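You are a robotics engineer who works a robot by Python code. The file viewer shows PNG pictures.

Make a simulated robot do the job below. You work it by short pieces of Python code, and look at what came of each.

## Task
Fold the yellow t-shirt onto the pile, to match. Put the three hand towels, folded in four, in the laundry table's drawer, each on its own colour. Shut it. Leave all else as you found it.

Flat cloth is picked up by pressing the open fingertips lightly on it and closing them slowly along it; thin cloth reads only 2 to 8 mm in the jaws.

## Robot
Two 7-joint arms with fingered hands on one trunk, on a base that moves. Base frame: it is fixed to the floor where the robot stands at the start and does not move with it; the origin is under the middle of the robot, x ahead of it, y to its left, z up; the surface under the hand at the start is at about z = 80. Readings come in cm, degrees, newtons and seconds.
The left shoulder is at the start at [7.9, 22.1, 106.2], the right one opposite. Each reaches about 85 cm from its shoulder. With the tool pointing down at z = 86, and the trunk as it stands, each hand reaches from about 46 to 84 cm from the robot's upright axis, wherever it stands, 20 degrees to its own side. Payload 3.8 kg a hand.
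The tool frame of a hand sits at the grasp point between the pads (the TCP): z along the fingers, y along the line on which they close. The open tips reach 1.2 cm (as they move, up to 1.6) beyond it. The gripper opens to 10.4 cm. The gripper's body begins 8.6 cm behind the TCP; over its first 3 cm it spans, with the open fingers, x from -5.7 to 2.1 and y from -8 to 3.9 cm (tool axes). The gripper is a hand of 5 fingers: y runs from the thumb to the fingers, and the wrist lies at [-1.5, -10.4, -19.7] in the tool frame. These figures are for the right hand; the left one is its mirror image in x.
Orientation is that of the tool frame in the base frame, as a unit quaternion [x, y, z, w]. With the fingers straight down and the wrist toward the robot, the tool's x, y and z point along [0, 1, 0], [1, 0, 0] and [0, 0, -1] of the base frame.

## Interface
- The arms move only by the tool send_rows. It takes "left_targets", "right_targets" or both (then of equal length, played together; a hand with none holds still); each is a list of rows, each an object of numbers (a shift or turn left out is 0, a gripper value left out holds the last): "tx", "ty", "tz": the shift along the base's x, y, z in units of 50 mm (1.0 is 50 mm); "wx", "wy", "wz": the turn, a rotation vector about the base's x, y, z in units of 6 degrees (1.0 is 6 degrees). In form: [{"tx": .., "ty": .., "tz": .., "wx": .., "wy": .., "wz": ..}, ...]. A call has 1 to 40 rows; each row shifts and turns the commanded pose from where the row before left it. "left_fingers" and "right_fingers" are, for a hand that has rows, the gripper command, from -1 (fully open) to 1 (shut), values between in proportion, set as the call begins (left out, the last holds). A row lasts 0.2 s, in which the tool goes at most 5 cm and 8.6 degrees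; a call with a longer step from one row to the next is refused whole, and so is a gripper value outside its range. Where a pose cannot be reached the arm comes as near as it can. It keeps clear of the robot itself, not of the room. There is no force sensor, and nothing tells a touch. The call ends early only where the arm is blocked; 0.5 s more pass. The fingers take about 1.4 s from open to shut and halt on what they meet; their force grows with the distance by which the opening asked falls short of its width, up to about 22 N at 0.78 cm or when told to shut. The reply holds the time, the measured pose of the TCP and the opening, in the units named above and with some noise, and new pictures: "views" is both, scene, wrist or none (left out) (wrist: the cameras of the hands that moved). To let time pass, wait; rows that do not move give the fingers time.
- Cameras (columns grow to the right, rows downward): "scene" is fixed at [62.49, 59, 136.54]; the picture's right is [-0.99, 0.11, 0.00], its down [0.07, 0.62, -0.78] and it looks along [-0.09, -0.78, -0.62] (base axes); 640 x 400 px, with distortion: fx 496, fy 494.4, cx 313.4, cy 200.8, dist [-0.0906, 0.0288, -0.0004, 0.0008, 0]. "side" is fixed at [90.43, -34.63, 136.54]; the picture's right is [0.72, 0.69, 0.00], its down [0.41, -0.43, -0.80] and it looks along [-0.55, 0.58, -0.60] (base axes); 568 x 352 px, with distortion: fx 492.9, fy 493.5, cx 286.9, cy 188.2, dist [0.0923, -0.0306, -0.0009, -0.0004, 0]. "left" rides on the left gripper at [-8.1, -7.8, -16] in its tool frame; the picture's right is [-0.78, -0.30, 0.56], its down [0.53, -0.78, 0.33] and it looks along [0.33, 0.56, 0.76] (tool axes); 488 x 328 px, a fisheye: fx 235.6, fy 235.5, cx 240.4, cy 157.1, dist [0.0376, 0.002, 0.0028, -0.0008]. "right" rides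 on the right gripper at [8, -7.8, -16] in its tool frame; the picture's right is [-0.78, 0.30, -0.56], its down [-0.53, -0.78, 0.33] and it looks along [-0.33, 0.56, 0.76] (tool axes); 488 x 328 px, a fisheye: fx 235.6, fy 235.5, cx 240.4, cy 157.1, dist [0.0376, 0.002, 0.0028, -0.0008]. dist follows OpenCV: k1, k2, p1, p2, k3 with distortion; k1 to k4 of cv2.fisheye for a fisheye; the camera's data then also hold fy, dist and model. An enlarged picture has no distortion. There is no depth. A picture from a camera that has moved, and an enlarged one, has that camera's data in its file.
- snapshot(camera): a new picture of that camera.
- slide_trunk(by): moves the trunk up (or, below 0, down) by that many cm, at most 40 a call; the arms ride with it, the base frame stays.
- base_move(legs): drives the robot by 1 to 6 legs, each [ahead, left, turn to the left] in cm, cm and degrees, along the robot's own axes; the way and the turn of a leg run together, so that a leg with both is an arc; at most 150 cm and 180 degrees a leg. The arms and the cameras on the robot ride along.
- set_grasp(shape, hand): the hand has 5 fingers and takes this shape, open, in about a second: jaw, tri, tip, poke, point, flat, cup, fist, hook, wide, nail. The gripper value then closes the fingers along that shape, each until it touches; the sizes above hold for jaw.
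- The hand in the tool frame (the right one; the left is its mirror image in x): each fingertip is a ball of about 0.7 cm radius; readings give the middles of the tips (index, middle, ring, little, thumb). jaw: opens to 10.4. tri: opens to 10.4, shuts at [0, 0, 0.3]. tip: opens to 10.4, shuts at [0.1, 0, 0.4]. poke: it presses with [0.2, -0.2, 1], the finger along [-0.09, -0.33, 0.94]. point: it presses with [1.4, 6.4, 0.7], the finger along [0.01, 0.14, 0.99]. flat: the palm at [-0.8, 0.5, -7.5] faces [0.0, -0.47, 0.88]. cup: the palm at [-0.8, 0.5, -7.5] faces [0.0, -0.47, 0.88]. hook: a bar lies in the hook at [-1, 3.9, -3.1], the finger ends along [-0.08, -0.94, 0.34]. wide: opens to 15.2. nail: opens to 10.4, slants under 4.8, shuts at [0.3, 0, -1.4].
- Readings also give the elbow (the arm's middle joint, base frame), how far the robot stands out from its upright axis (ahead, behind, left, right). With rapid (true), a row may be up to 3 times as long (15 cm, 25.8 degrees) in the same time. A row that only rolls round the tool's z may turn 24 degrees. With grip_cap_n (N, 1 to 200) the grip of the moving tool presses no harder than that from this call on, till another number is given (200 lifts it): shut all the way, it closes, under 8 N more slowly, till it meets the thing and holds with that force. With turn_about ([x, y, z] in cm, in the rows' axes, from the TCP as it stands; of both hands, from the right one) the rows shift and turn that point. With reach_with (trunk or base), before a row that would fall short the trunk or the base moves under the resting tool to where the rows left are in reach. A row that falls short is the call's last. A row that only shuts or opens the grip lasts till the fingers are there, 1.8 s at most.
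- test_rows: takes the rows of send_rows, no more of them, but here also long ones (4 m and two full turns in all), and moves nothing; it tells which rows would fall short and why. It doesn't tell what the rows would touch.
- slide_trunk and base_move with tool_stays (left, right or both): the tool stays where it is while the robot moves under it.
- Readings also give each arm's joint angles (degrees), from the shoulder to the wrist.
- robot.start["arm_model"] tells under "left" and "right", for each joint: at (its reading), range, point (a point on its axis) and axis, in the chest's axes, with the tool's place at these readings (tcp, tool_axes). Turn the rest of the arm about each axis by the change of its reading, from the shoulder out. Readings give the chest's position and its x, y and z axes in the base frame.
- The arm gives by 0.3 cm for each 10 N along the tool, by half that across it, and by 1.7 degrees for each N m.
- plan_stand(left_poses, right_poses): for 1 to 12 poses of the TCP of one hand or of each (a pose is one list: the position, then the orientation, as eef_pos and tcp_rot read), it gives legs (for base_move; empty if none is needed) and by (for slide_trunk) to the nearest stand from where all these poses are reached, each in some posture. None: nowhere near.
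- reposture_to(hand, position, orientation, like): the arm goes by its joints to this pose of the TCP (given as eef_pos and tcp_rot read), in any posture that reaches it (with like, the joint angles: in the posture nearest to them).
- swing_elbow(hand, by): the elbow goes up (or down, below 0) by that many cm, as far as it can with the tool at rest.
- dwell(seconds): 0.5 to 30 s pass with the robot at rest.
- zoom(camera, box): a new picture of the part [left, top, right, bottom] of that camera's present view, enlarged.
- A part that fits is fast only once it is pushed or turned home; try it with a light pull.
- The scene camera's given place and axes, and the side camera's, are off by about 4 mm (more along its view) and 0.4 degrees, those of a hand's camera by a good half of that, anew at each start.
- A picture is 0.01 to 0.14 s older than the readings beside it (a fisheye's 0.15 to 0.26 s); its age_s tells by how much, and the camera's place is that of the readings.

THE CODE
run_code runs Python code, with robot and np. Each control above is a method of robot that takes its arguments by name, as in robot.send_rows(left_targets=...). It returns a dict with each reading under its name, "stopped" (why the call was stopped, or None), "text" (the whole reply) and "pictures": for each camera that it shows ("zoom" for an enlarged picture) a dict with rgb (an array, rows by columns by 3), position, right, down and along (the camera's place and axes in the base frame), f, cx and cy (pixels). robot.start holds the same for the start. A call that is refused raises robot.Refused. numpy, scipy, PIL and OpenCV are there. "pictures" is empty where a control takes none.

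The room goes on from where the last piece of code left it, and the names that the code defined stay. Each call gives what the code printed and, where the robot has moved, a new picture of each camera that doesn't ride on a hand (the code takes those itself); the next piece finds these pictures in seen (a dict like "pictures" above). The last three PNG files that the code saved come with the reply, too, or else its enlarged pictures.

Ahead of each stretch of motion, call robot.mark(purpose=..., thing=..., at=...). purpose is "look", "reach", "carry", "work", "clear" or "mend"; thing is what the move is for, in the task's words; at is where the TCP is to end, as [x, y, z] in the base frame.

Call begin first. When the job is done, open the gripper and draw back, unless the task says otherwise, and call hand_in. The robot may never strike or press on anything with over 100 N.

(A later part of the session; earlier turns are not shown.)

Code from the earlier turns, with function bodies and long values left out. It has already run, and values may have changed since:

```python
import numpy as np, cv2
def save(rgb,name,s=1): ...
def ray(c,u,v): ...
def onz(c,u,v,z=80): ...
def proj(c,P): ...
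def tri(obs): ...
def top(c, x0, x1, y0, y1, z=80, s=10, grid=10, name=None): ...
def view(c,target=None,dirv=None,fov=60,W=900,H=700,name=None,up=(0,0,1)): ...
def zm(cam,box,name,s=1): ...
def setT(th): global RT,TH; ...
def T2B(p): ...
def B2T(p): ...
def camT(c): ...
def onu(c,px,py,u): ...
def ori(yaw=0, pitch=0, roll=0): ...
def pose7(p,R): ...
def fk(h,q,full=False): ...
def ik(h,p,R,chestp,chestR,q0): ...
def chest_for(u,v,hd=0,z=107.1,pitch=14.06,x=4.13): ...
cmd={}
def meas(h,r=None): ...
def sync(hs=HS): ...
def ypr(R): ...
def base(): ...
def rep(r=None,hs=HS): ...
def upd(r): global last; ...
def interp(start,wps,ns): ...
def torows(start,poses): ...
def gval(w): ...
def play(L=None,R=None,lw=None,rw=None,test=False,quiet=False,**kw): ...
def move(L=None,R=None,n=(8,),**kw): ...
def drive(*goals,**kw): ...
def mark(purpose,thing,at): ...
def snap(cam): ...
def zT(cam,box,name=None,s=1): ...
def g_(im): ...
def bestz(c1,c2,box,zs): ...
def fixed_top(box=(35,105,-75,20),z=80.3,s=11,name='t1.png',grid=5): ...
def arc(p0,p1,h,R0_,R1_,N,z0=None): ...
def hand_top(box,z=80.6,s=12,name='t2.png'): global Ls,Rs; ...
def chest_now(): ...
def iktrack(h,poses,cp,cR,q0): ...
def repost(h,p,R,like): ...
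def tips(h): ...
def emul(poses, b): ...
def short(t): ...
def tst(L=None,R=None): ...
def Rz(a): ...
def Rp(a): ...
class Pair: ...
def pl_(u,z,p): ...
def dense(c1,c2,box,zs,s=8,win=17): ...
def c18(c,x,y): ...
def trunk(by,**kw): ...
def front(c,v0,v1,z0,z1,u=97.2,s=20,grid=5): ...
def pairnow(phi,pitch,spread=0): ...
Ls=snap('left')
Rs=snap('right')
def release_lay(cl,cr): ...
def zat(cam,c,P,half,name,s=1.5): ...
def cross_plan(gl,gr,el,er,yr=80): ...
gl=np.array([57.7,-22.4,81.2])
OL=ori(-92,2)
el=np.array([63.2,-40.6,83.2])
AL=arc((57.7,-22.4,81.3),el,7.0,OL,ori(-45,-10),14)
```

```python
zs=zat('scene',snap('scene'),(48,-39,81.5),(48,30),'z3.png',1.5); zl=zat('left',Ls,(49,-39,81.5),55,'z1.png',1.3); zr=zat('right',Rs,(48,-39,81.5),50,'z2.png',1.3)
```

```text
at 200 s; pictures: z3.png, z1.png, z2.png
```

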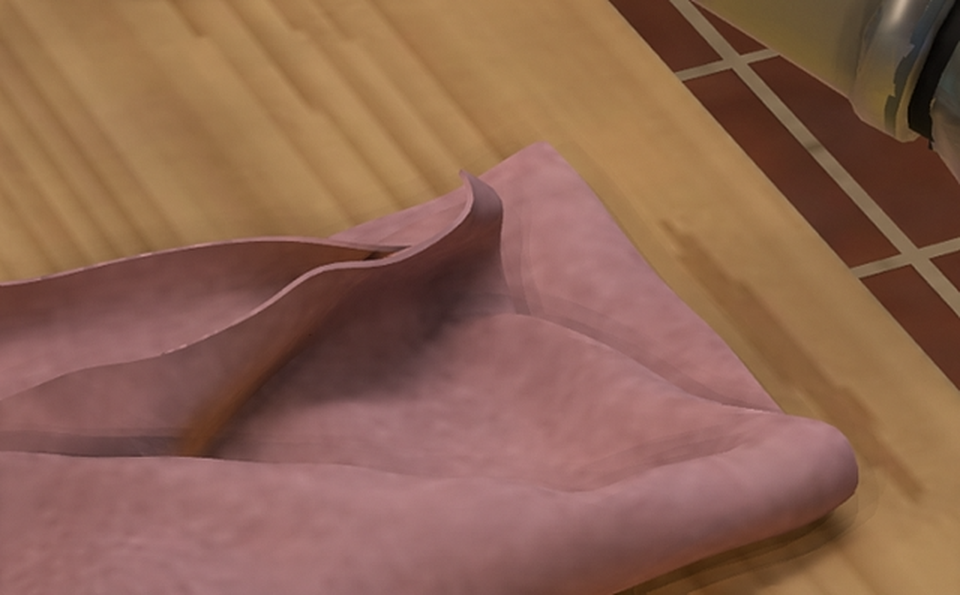

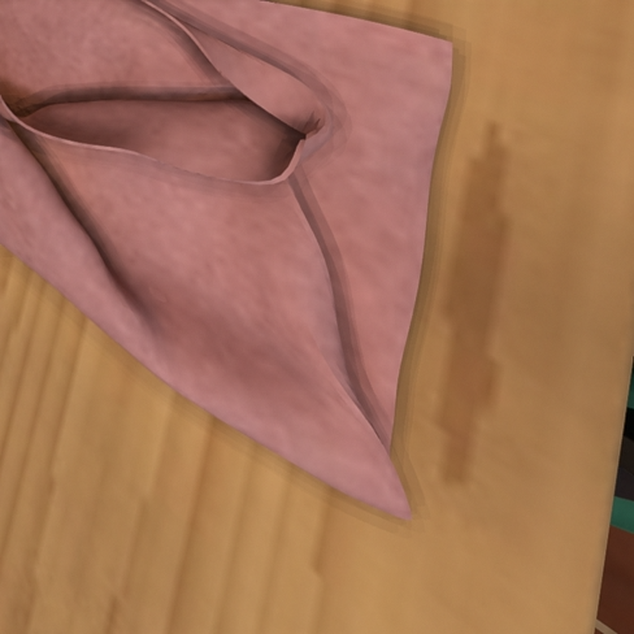

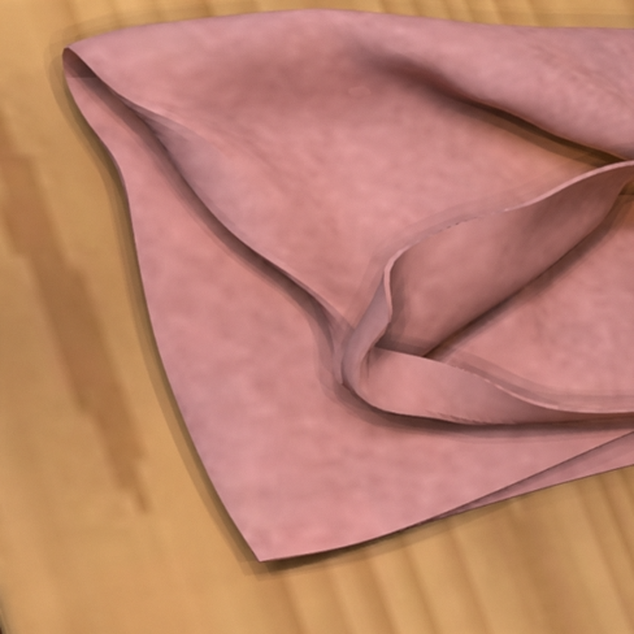

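```python
print(tri([(zs,463/1.5,172/1.5),(zl,283/1.3,180/1.3),(zr,390/1.3,265/1.3)]), tri([(zl,315/1.3,125/1.3),(zr,348/1.3,375/1.3)]))
gr=np.array([47.6,-39.0,82.2]); OR=ori(88,3)
Rw=[(gr+[0,-2,7],ori(80,0)),(gr+[0,0,3.5],OR),(gr,OR)]
mark('mend','pink hand towel',gr)
if tst(None,interp(cmd['right'],Rw,(6,2,3))):
    r=move(None,Rw,n=(6,2,3),rw=5.0)
    r=move(None,[(gr,OR)],n=(5,),rw=0,grip_cap_n=7)
    print(tips('right'))
    zT('right',[150,120,310,270],'z2.png',1.3); zT('scene',[160,115,360,255],'z3.png',1.5);
```

```text
(array([ 48.43335702, -38.73204182,  84.85428972]), [0.05, 0.03, 0.06]) (array([ 47.14721302, -40.24218676,  82.42673214]), [0.05, 0.05])
every row is in reach
right [ 47.84 -38.98  82.21] [88.2  2.8 -0.5] err [0.24 0.02 0.01] w 4.93 q [92, 60, -84, 115, 107, -55, -41]
t 203.4 base [  3.1 -30.3   0. ] chest [  6.9 -30.  107.3] pitch 13.9
right [ 47.85 -38.99  82.22] [88.2  2.8 -0.5] err [0.25 0.01 0.02] w 0.0 q [92, 60, -84, 115, 107, -55, -41]
t 205.3 base [  3.1 -30.3   0. ] chest [  6.9 -30.  107.3] pitch 13.9
[[ 47.28 -38.29  81.83]
 [ 48.97 -38.6   81.72]
 [ 50.67 -38.52  82.28]
 [ 52.22 -38.4   83.44]
 [ 47.83 -40.07  81.93]]
at 206 s; pictures: scene, side, z2.png, z3.png
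```

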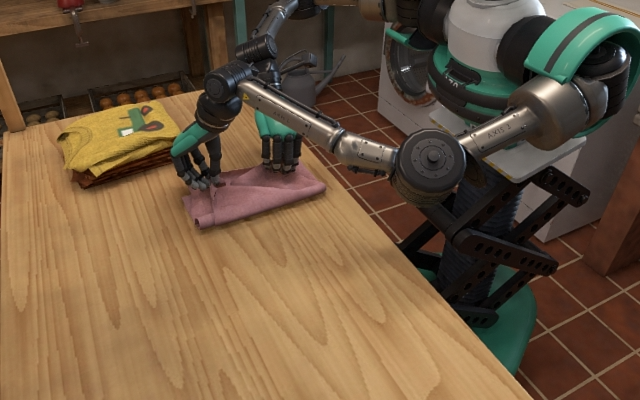

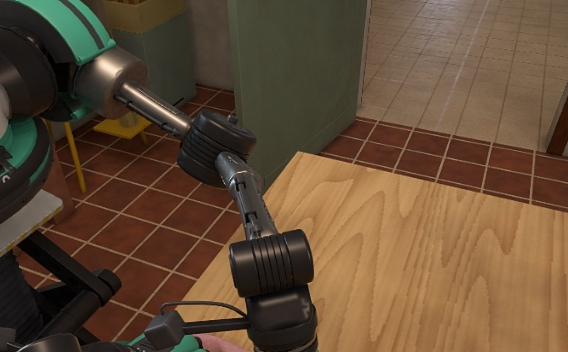

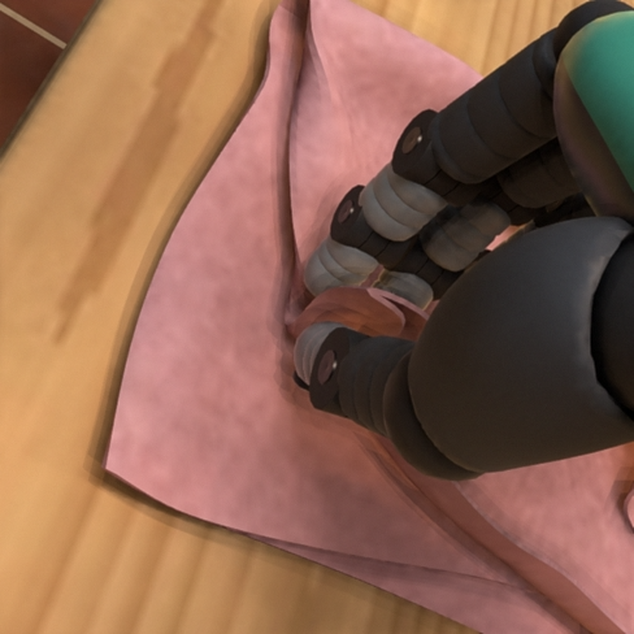

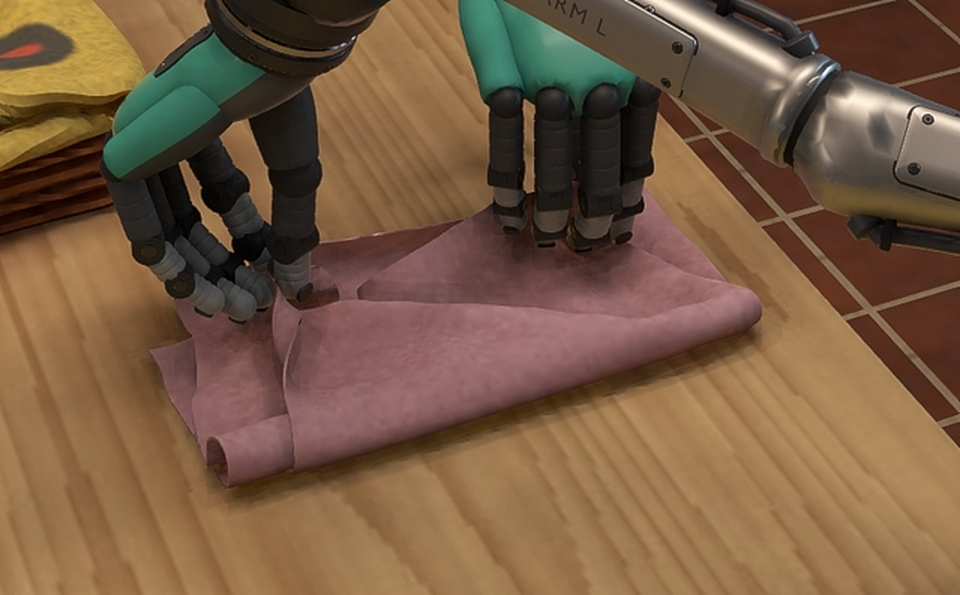

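```python
mark('mend','pink hand towel',(45.4,-40.3,82.8))
r=move([(np.array([64.8,-40.4,83.1]),ori(-55,-15))],[(np.array([45.3,-40.4,82.9]),ori(90,25))],n=(5,),lw=0,rw=0,grip_cap_n=12)
zT('scene',[160,115,360,255],'z3.png',1.5);
save(np.vstack([snap('left')['rgb'],snap('right')['rgb']]),'h.png',1.8)
```

```text
left [ 64.61 -40.51  83.06] [-55.  -14.9   0.2] err [-0.19 -0.11 -0.04] w 0.0 q [90, -5, -64, 49, 64, -78, -7]
right [ 45.44 -40.37  83.15] [90.1 25.  -0.7] err [0.14 0.03 0.25] w 0.0 q [76, 72, -76, 117, 135, -47, -73]
t 207.8 base [  3.1 -30.3   0. ] chest [  6.9 -30.  107.3] pitch 13.9
at 208 s; pictures: scene, side, z3.png, h.png
```

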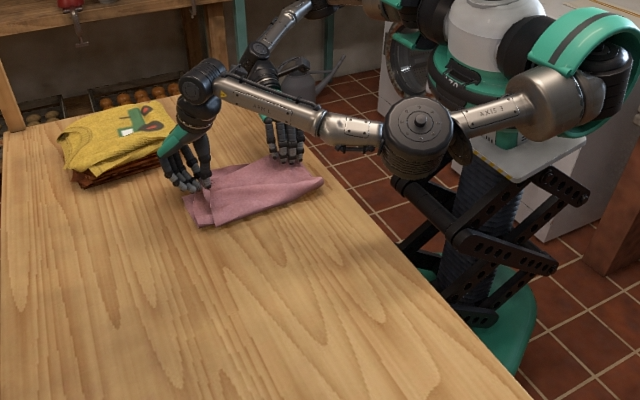

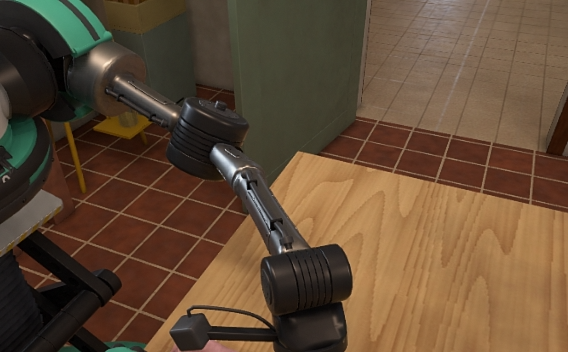

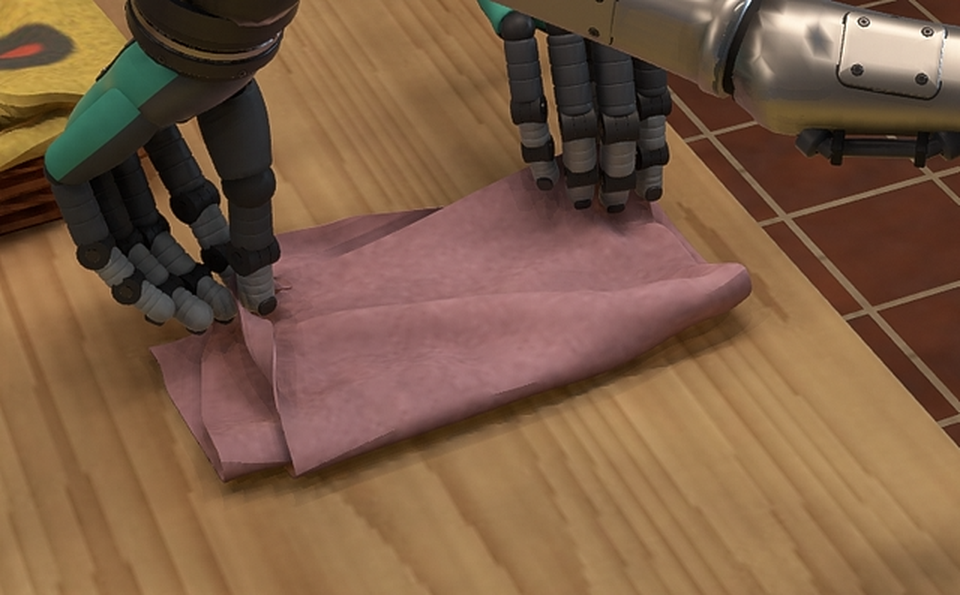

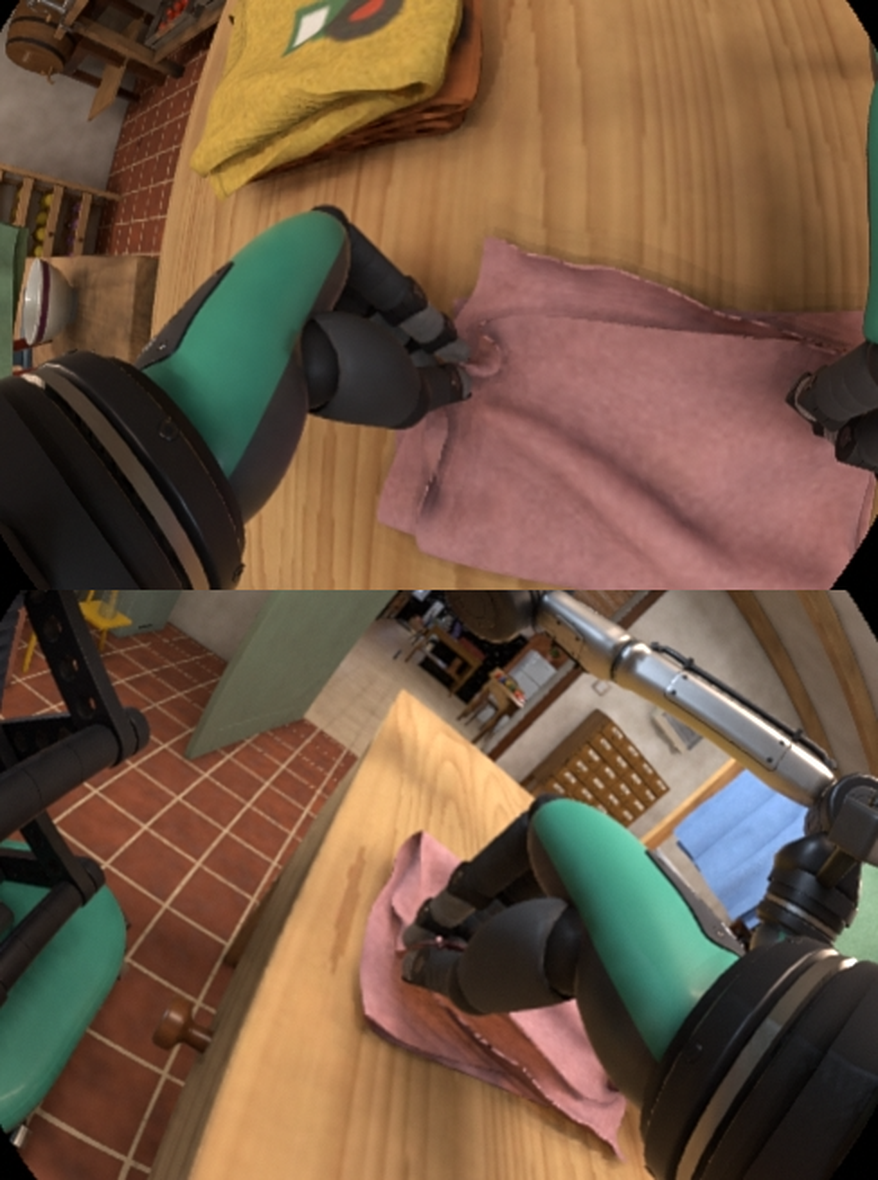

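```python
cl,cr=cmd['left'][0],cmd['right'][0]
d=Rz(-55)@np.array([1,0,0.])
mark('clear','pink hand towel',(62,-30,95))
Lw=[(cl+1.3*d+[0,0,-.1],ori(-55,-8)),(cl+4.3*d+[0,0,-.2],ori(-55,0)),(cl+4*d+[0,1,6],ori(-50,0)),(np.array([62,-25,99.]),ori(-15,15))]
Rw=[(cr+[0,-1.3,0],ori(90,15)),(cr+[0,-5,-.1],ori(90,3)),(cr+[0,-6,6],ori(80,0)),(np.array([56,-48,99.]),ori(25,15))]
n=(3,3,3,8)
if tst(interp(cmd['left'],Lw,n),interp(cmd['right'],Rw,n)):
    r=move(Lw,Rw,n=n,lw=2.8,rw=2.8)
    hand_top((38,74,-52,-20),s=18,z=81)
    zT('scene',[160,125,360,265],'z3.png',1.5);
    railE=(Ls,Rs)
    save(np.vstack([front(c,-55,22,90,122,s=12) for c in railE]),'t1.png')
```

```text
every row is in reach
left [ 61.72 -25.07  98.97] [-15.2  15.    0.5] err [-0.28 -0.07 -0.03] w 2.64 q [92, 38, -61, 112, 47, -82, 51]
right [ 56.07 -48.11  99.2 ] [25.4 15.1 -0.3] err [ 0.07 -0.11  0.2 ] w 2.91 q [105, 74, -74, 126, 74, -58, 32]
t 212.4 base [  3.1 -30.3   0. ] chest [  6.9 -30.  107.3] pitch 14.0
at 212 s; pictures: scene, side, t2.png, z3.png, t1.png
```

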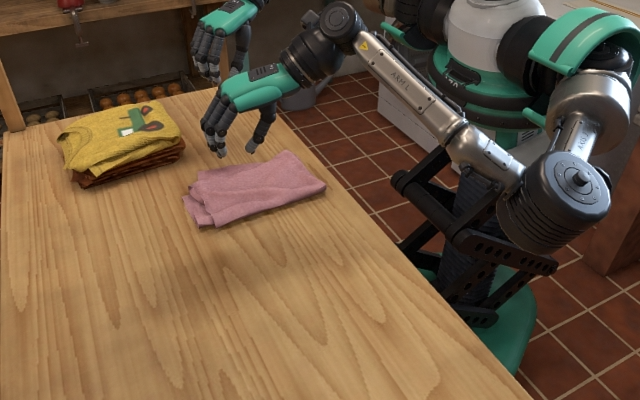

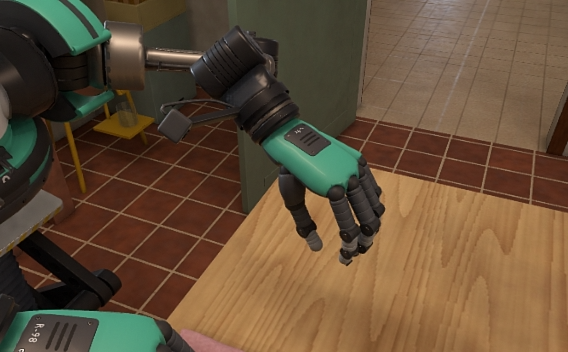

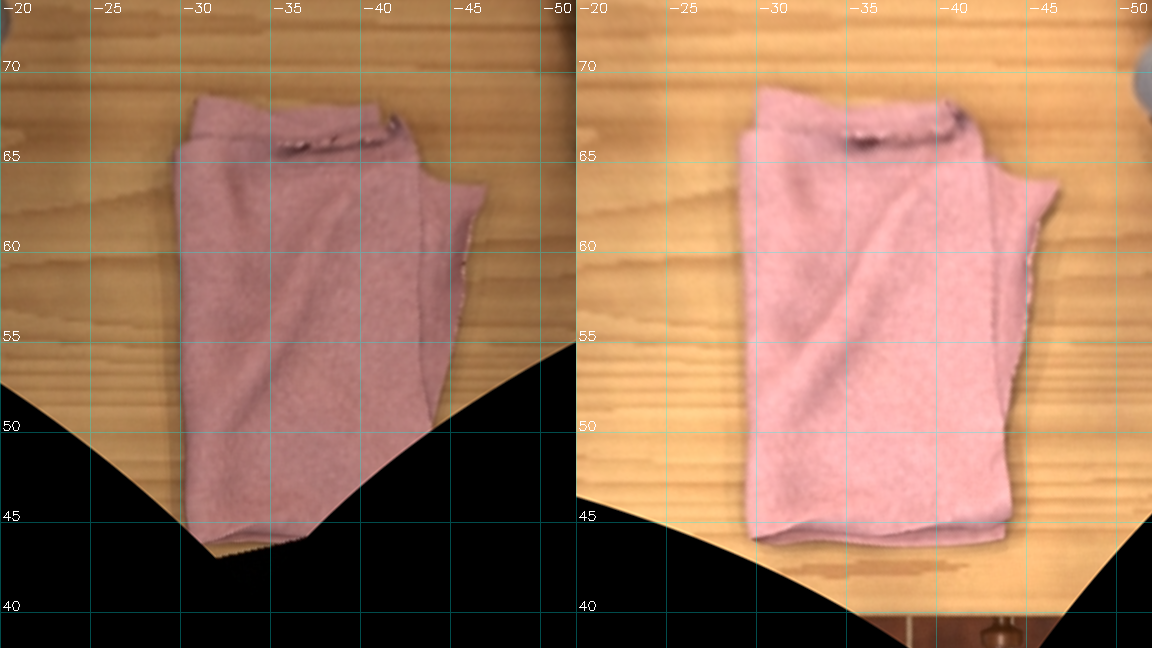

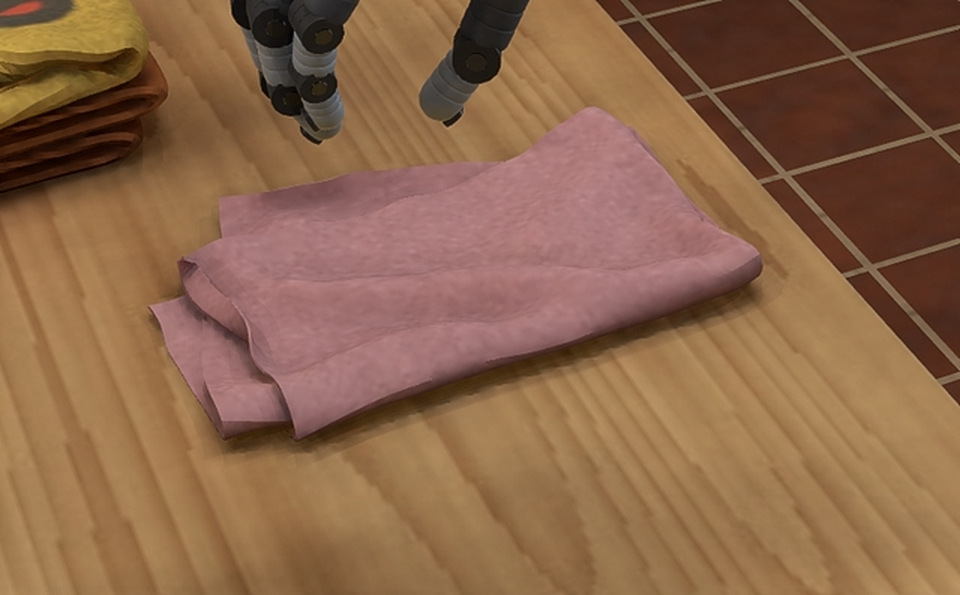

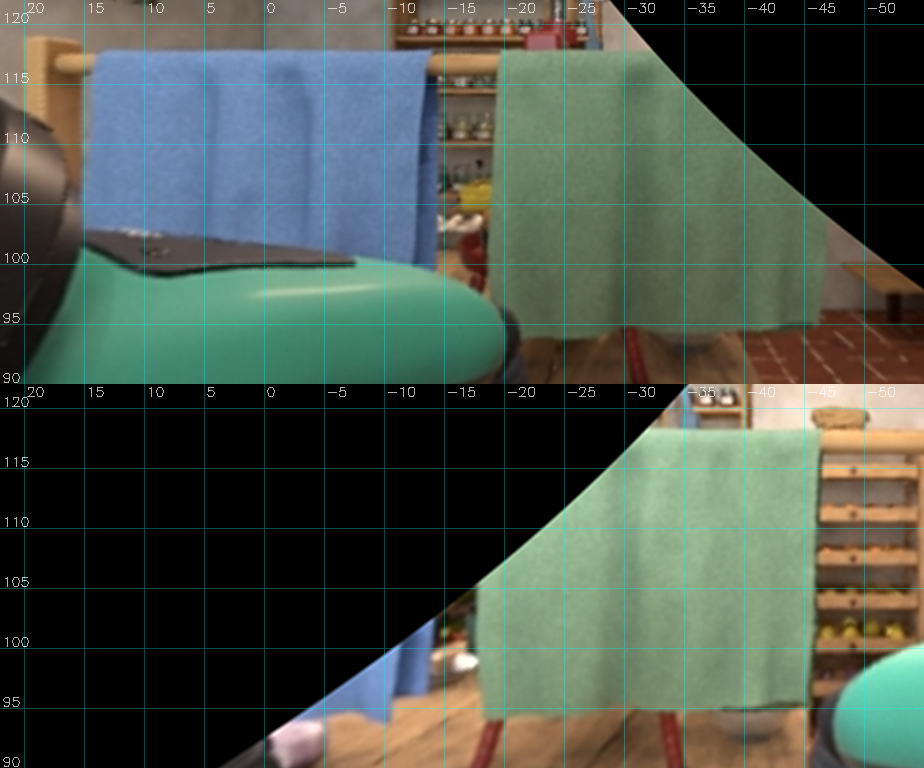

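```python
RAIL=np.array([97.08,0,116.9])
def rail_poses(vl,vr,pit):
    OLr=ori(-6,pit,-3); ORr=ori(6,pit,3); y=ori(0,pit)[:,1]; zt=ori(0,pit)[:,2]
    gl=np.array([96.95,vl,117.4]); gr=np.array([96.95,vr,117.4])
    def th(a,v,R=1.55): return RAIL+[R*np.sin(np.radians(a)),v,R*np.cos(np.radians(a))]+3.15*y-0.28*zt
    return OLr,ORr,gl,gr,th
PIT=32
OLr,ORr,gl,gr,th=rail_poses(-23.1,-42.9,PIT)
def hover(v): return th(-60,v)+[-0.6,0,3.2]
Lw=[(np.array([84,-23,120.]),OLr),(hover(gl[1]),OLr)]; Rw=[(np.array([84,-43.5,120.]),ORr),(hover(gr[1]),ORr)]
for b in [(15.5,-33,0),(16.5,-33,0)]:
    ok=tst(interp(cmd['left'],emul(Lw+[(th(-60,gl[1]),OLr),(th(-115,gl[1]),OLr),(gl,OLr),(gl+[-2,0,10],ori(-6,45)),(gl+[-8,0,21],ori(-6,55))],b),(6,4,2,2,2,2,2)),interp(cmd['right'],emul(Rw+[(th(-60,gr[1]),ORr),(th(-115,gr[1]),ORr),(gr,ORr),(gr+[-2,0,10],ori(6,45)),(gr+[-8,0,21],ori(6,55))],b),(6,4,2,2,2,2,2)))
print(hover(0),th(-60,0),th(-115,0))
```

```text
every row is in reach
every row is in reach
[ 97.66063473   0.         122.78169915] [ 98.26063473   0.         119.58169915] [ 98.19819704   0.         118.15164084]
at 212 s; pictures: scene, side
```

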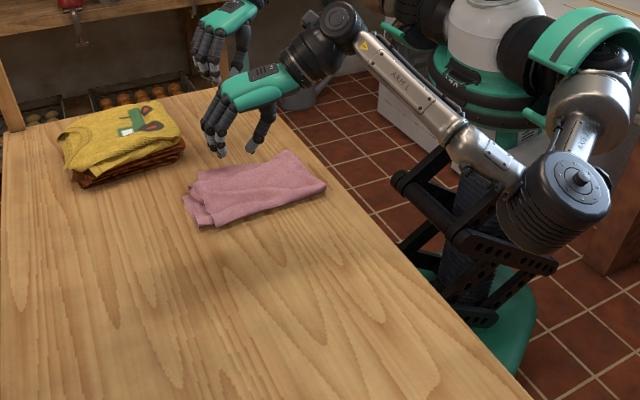

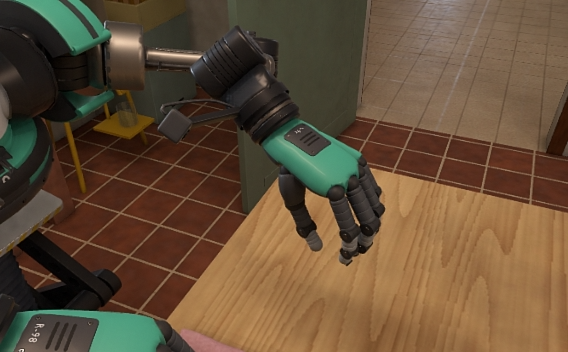

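```python
mark('reach','green hand towel',gl)
drive((15.8,-33,0))
r=move(Lw,Rw,n=(7,6),lw=5.0,rw=5.0)
print(tips('left'),tips('right'))
railF=(snap('left'),snap('right'))
save(np.vstack([front(c,-55,-11,92,122,s=20) for c in railF]),'t1.png')
```

```text
left [ 74.61 -27.91  98.88] [-15.4  14.9   0.5] err [0. 0. 0.] w 2.64 q [92, 38, -61, 112, 47, -82, 51]
right [ 68.75 -50.71  99.1 ] [25.3 15.2 -0.4] err [0. 0. 0.] w 2.91 q [105, 74, -74, 126, 74, -58, 32]
t 214.5 base [ 16.1 -33.   -0.3] chest [ 19.8 -32.9 107.3] pitch 14.0
left [ 97.47 -23.1  123.01] [-5.8 32.  -3. ] err [-0.19  0.    0.23] w 4.82 q [124, 1, -51, 21, 48, -54, 12]
right [ 97.65 -42.91 122.86] [ 6.2 31.9  3. ] err [-0.01 -0.01  0.08] w 4.92 q [128, -1, -64, 12, 64, -50, 8]
t 218.4 base [ 16.  -33.   -0.3] chest [ 19.7 -32.8 107.2] pitch 13.9
[[100.21 -23.98 124.48]
 [100.49 -22.31 124.3 ]
 [100.56 -20.6  124.62]
 [100.31 -19.21 125.61]
 [ 94.93 -22.78 121.05]] [[100.46 -41.96 124.28]
 [100.69 -43.64 124.21]
 [100.67 -45.41 124.41]
 [100.42 -46.88 125.51]
 [ 95.   -43.13 120.91]]
at 218 s; pictures: scene, side, t1.png
```

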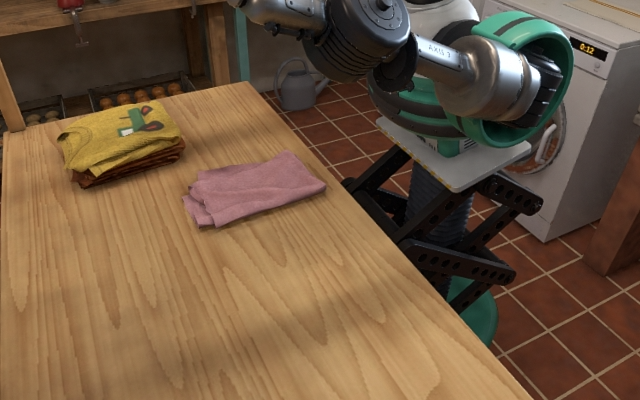

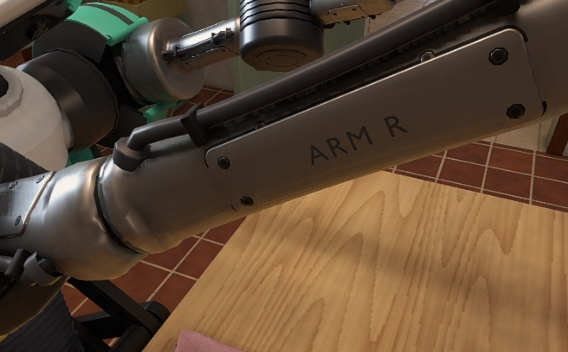

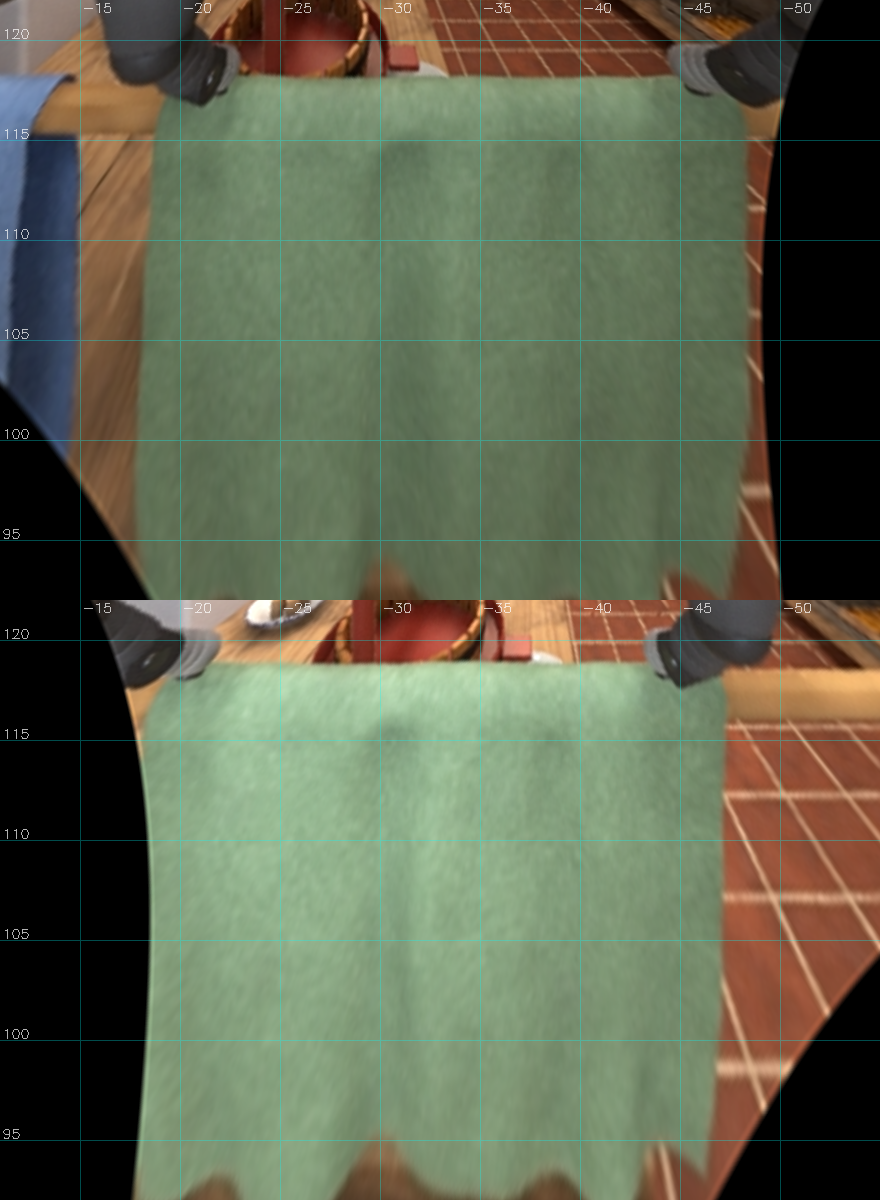

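```python
import inspect
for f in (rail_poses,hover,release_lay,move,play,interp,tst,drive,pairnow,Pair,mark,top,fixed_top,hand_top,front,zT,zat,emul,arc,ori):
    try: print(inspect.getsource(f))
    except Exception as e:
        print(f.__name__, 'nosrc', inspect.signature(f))
print(cmd, base())
```

```text
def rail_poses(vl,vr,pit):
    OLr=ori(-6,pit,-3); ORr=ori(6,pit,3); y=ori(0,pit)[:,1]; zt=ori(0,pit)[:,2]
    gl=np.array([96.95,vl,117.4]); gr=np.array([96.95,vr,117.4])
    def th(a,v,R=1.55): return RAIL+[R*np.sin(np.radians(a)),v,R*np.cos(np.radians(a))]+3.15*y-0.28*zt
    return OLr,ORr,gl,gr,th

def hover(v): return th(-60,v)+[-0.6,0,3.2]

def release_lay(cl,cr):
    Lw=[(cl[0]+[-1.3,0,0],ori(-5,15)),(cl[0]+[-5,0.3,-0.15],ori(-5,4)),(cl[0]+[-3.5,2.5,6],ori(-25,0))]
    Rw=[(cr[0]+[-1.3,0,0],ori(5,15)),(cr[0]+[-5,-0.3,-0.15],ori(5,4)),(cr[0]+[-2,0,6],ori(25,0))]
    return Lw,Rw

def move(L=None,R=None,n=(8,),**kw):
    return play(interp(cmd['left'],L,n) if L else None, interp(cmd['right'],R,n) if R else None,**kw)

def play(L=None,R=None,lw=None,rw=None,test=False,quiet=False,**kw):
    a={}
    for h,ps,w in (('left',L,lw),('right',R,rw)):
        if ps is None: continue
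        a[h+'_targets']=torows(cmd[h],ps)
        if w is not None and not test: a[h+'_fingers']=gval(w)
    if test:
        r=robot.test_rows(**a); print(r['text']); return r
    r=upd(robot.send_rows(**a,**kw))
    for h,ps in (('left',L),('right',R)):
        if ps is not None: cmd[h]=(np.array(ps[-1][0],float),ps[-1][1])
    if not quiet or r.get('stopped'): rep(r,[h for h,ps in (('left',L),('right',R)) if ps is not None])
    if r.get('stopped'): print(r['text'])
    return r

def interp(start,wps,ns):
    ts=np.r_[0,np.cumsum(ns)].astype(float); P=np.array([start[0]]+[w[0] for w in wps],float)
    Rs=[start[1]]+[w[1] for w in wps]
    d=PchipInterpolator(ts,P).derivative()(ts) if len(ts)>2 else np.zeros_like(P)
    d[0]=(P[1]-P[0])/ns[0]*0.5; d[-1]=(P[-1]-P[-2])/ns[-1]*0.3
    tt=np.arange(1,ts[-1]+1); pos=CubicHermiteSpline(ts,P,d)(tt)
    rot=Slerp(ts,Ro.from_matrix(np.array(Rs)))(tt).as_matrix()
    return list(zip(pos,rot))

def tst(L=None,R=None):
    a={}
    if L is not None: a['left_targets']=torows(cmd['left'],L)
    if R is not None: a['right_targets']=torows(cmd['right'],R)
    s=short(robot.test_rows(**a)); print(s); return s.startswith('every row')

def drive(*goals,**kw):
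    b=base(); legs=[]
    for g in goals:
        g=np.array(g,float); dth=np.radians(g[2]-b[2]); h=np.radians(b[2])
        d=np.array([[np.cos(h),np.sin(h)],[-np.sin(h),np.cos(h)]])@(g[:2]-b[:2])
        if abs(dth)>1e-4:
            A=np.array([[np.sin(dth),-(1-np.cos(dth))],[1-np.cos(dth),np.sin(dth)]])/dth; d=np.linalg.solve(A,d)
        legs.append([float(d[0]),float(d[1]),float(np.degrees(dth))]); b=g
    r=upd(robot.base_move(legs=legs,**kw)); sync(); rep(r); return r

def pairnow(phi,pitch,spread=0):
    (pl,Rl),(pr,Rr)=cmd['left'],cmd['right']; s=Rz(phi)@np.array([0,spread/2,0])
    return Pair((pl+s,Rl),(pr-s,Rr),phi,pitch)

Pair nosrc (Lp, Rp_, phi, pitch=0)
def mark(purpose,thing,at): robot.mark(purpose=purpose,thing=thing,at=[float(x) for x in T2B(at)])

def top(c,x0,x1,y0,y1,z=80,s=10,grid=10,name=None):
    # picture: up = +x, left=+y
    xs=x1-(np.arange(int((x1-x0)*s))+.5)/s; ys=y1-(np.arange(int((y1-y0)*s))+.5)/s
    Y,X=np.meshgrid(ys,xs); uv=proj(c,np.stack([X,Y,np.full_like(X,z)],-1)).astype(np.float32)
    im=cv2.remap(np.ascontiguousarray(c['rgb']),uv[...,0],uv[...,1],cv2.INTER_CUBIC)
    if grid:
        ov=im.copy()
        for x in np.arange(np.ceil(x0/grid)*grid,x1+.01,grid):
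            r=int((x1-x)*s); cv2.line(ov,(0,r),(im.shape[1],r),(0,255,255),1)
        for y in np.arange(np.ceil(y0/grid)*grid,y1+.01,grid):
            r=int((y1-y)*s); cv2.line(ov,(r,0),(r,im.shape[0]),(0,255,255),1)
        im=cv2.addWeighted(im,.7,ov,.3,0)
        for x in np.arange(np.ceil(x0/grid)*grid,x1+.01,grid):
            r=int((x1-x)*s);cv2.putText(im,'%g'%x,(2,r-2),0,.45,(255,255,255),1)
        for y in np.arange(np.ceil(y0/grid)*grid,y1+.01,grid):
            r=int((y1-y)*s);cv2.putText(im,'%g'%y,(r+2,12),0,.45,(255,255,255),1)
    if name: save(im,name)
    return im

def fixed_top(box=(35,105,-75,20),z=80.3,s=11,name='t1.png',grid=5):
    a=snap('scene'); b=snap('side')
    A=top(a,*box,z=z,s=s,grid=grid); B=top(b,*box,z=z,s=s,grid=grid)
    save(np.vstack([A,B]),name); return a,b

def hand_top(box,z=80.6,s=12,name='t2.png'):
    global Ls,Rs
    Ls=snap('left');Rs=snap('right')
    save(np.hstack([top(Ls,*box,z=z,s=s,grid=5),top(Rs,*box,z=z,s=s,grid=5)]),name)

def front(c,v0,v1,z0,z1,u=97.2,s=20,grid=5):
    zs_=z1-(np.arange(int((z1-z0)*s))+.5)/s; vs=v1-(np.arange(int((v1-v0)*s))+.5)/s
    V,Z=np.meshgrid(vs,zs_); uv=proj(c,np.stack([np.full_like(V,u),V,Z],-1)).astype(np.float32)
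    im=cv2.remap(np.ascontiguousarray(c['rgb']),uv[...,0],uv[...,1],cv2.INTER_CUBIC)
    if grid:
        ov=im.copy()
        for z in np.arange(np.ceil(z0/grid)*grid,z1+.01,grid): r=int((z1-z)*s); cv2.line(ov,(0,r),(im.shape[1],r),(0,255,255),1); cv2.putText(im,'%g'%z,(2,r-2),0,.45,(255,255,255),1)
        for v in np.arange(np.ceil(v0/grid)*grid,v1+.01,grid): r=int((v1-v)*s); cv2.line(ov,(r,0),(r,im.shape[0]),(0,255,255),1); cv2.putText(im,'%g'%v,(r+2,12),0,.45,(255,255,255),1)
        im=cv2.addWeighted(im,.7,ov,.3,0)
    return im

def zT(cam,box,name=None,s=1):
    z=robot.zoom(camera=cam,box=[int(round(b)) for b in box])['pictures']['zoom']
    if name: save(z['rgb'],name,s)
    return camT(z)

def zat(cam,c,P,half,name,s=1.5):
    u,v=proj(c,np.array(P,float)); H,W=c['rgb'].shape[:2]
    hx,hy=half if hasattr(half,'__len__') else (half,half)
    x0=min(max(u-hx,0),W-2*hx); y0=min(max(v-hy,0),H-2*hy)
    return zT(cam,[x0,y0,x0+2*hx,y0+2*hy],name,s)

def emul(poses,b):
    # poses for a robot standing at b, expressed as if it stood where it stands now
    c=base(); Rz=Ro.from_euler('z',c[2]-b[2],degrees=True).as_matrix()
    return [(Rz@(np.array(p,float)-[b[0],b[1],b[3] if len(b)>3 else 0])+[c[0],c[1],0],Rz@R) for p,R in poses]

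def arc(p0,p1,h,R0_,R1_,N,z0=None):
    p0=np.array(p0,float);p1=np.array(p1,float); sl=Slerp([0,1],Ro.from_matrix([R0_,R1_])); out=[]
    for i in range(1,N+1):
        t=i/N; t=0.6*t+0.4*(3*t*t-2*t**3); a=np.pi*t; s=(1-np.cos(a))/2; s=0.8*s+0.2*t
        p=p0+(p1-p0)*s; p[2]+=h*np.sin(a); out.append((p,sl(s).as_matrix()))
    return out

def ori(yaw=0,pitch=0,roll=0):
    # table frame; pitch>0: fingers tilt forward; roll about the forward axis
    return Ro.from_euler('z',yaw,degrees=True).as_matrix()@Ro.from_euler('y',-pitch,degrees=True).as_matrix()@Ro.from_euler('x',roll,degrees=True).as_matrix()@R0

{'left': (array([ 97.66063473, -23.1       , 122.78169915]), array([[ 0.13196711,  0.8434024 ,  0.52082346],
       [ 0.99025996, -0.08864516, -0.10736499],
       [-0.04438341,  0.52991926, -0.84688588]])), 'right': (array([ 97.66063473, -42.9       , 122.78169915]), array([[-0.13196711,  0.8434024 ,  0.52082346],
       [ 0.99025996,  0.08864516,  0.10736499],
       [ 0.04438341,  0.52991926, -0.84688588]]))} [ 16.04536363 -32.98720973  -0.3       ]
at 218 s; pictures: none, as the robot has not moved
```

```python
a=snap('scene'); b=snap('side'); Ls=snap('left'); Rs=snap('right')
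save(np.vstack([np.pad(a['rgb'],((0,0),(0,0),(0,0))),np.pad(b['rgb'],((0,0),(0,72),(0,0)))]),'t1.png',1.5)
save(np.hstack([Ls['rgb'],Rs['rgb']]),'t2.png',1.5)
save(np.vstack([front(a,-60,20,78,128,s=10),front(b,-60,20,78,128,s=10)]),'t3.png')
print(th(-60,-23.1),th(-90,-23.1),th(-115,-23.1),gl,gr)
```

```text
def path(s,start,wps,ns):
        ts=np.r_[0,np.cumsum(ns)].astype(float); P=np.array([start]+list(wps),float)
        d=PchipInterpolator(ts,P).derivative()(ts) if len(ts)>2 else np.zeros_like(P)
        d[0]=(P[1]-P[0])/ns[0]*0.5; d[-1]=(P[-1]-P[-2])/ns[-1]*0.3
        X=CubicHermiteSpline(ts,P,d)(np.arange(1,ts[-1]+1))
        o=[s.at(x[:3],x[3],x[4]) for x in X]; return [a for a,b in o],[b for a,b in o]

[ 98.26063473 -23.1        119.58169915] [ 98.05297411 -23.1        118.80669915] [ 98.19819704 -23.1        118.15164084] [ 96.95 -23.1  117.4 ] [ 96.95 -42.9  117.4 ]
at 218 s; pictures: t1.png, t2.png, t3.png
```

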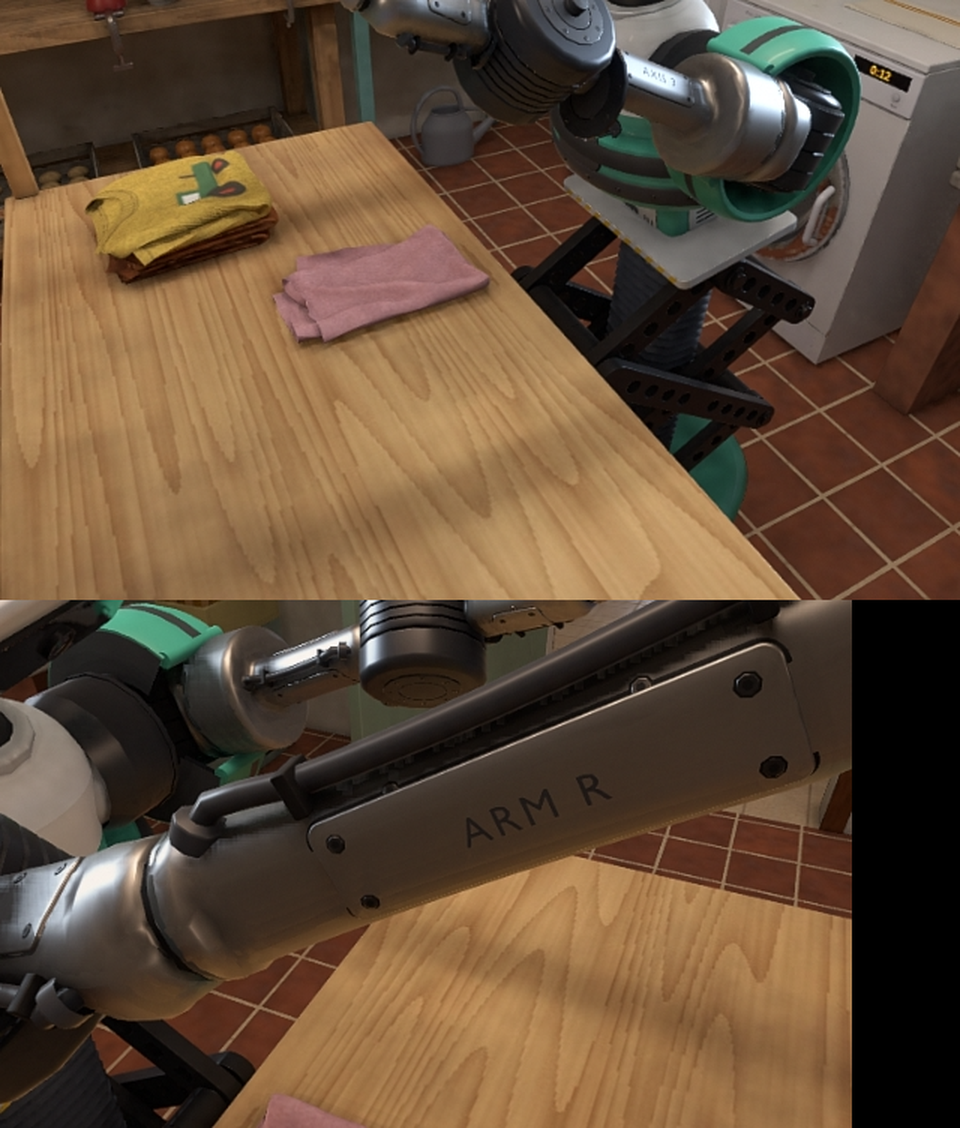

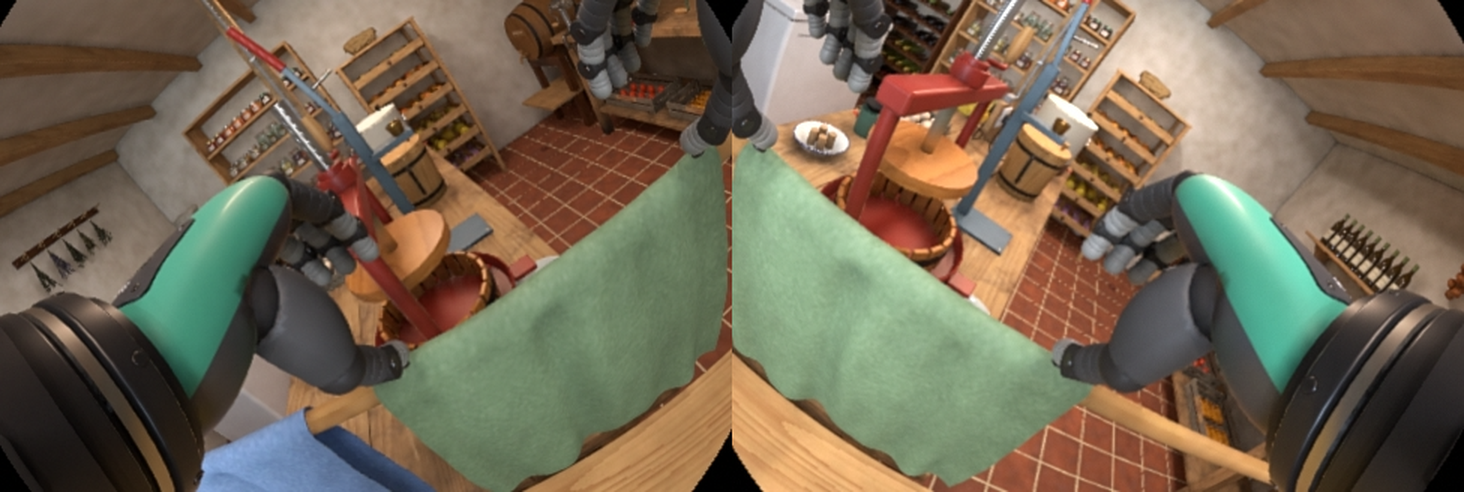

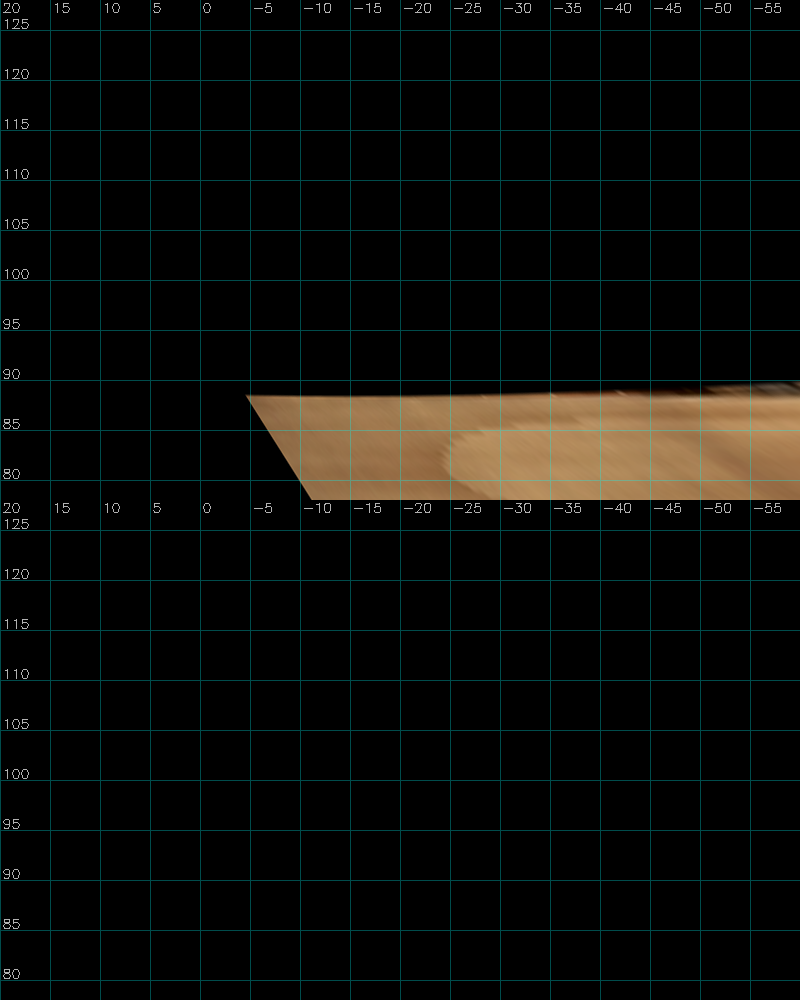

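```python
save(np.hstack([front(Ls,-55,-5,82,125,u=96,s=14),front(Rs,-55,-5,82,125,u=96,s=14)]),'t3.png')
print(tips('left')); print(tips('right'))
```

```text
[[100.21 -23.98 124.48]
 [100.49 -22.31 124.3 ]
 [100.56 -20.6  124.62]
 [100.31 -19.21 125.61]
 [ 94.93 -22.78 121.05]]
[[100.46 -41.96 124.28]
 [100.69 -43.64 124.21]
 [100.67 -45.41 124.41]
 [100.42 -46.88 125.51]
 [ 95.   -43.13 120.91]]
at 218 s; pictures: t3.png
```

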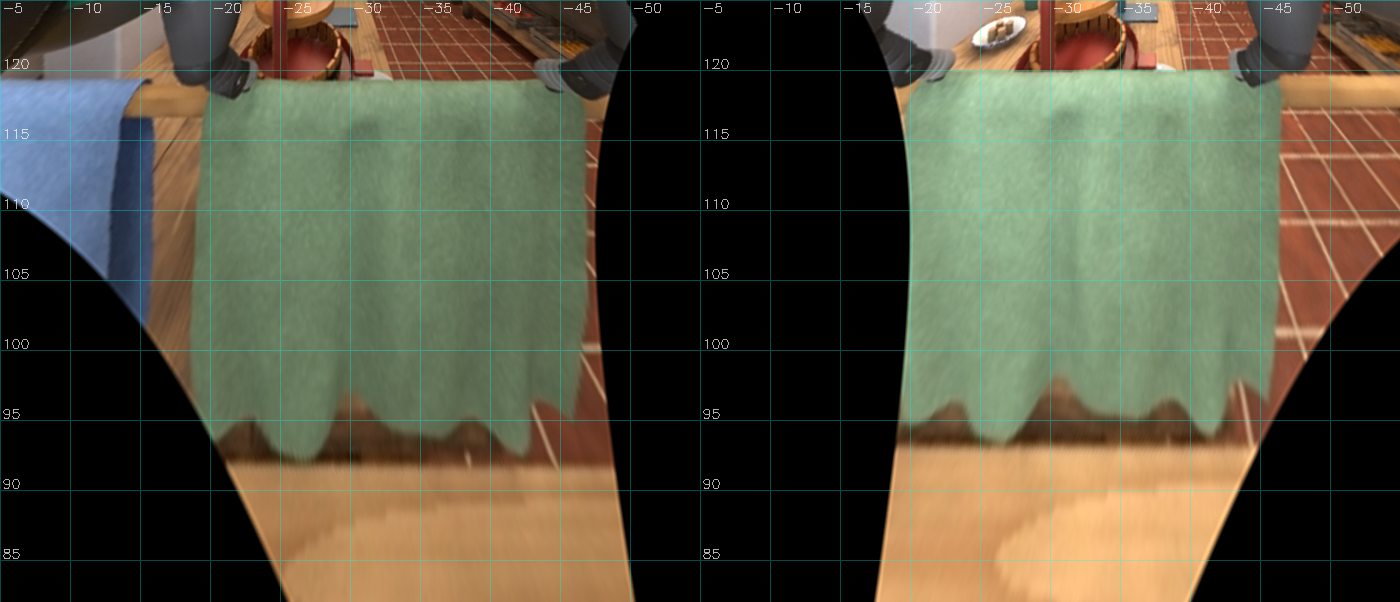

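```python
vl,vr=-23.1,-42.9
mark('reach','green hand towel',gl)
L=interp(cmd['left'],[(th(-60,vl),OLr),(th(-90,vl),OLr),(th(-115,vl),OLr)],(4,2,2))
R=interp(cmd['right'],[(th(-60,vr),ORr),(th(-90,vr),ORr),(th(-115,vr),ORr)],(4,2,2))
play(L,R)
print(tips('left')[[0,1,4]],tips('right')[[0,1,4]])
Ls=snap('left'); Rs=snap('right')
save(np.hstack([Ls['rgb'],Rs['rgb']]),'t2.png',1.5)
save(np.hstack([front(Ls,-55,-5,82,125,u=96,s=14),front(Rs,-55,-5,82,125,u=96,s=14)]),'t3.png')
```

```text
left [ 98.09 -23.06 118.27] [-5.8 32.  -3. ] err [-0.11  0.04  0.12] w 4.83 q [114, 8, -53, 37, 44, -54, 20]
right [ 98.22 -42.94 118.29] [ 6.2 31.8  3.1] err [ 0.02 -0.04  0.14] w 5.04 q [120, 11, -71, 36, 61, -50, 22]
t 221.0 base [ 16.  -33.   -0.3] chest [ 19.7 -32.9 107.4] pitch 13.9
[[100.83 -23.94 119.74]
 [101.11 -22.27 119.56]
 [ 95.55 -22.74 116.31]] [[101.02 -42.   119.7 ]
 [101.26 -43.68 119.64]
 [ 95.5  -43.24 116.24]]
at 221 s; pictures: scene, side, t2.png, t3.png
```

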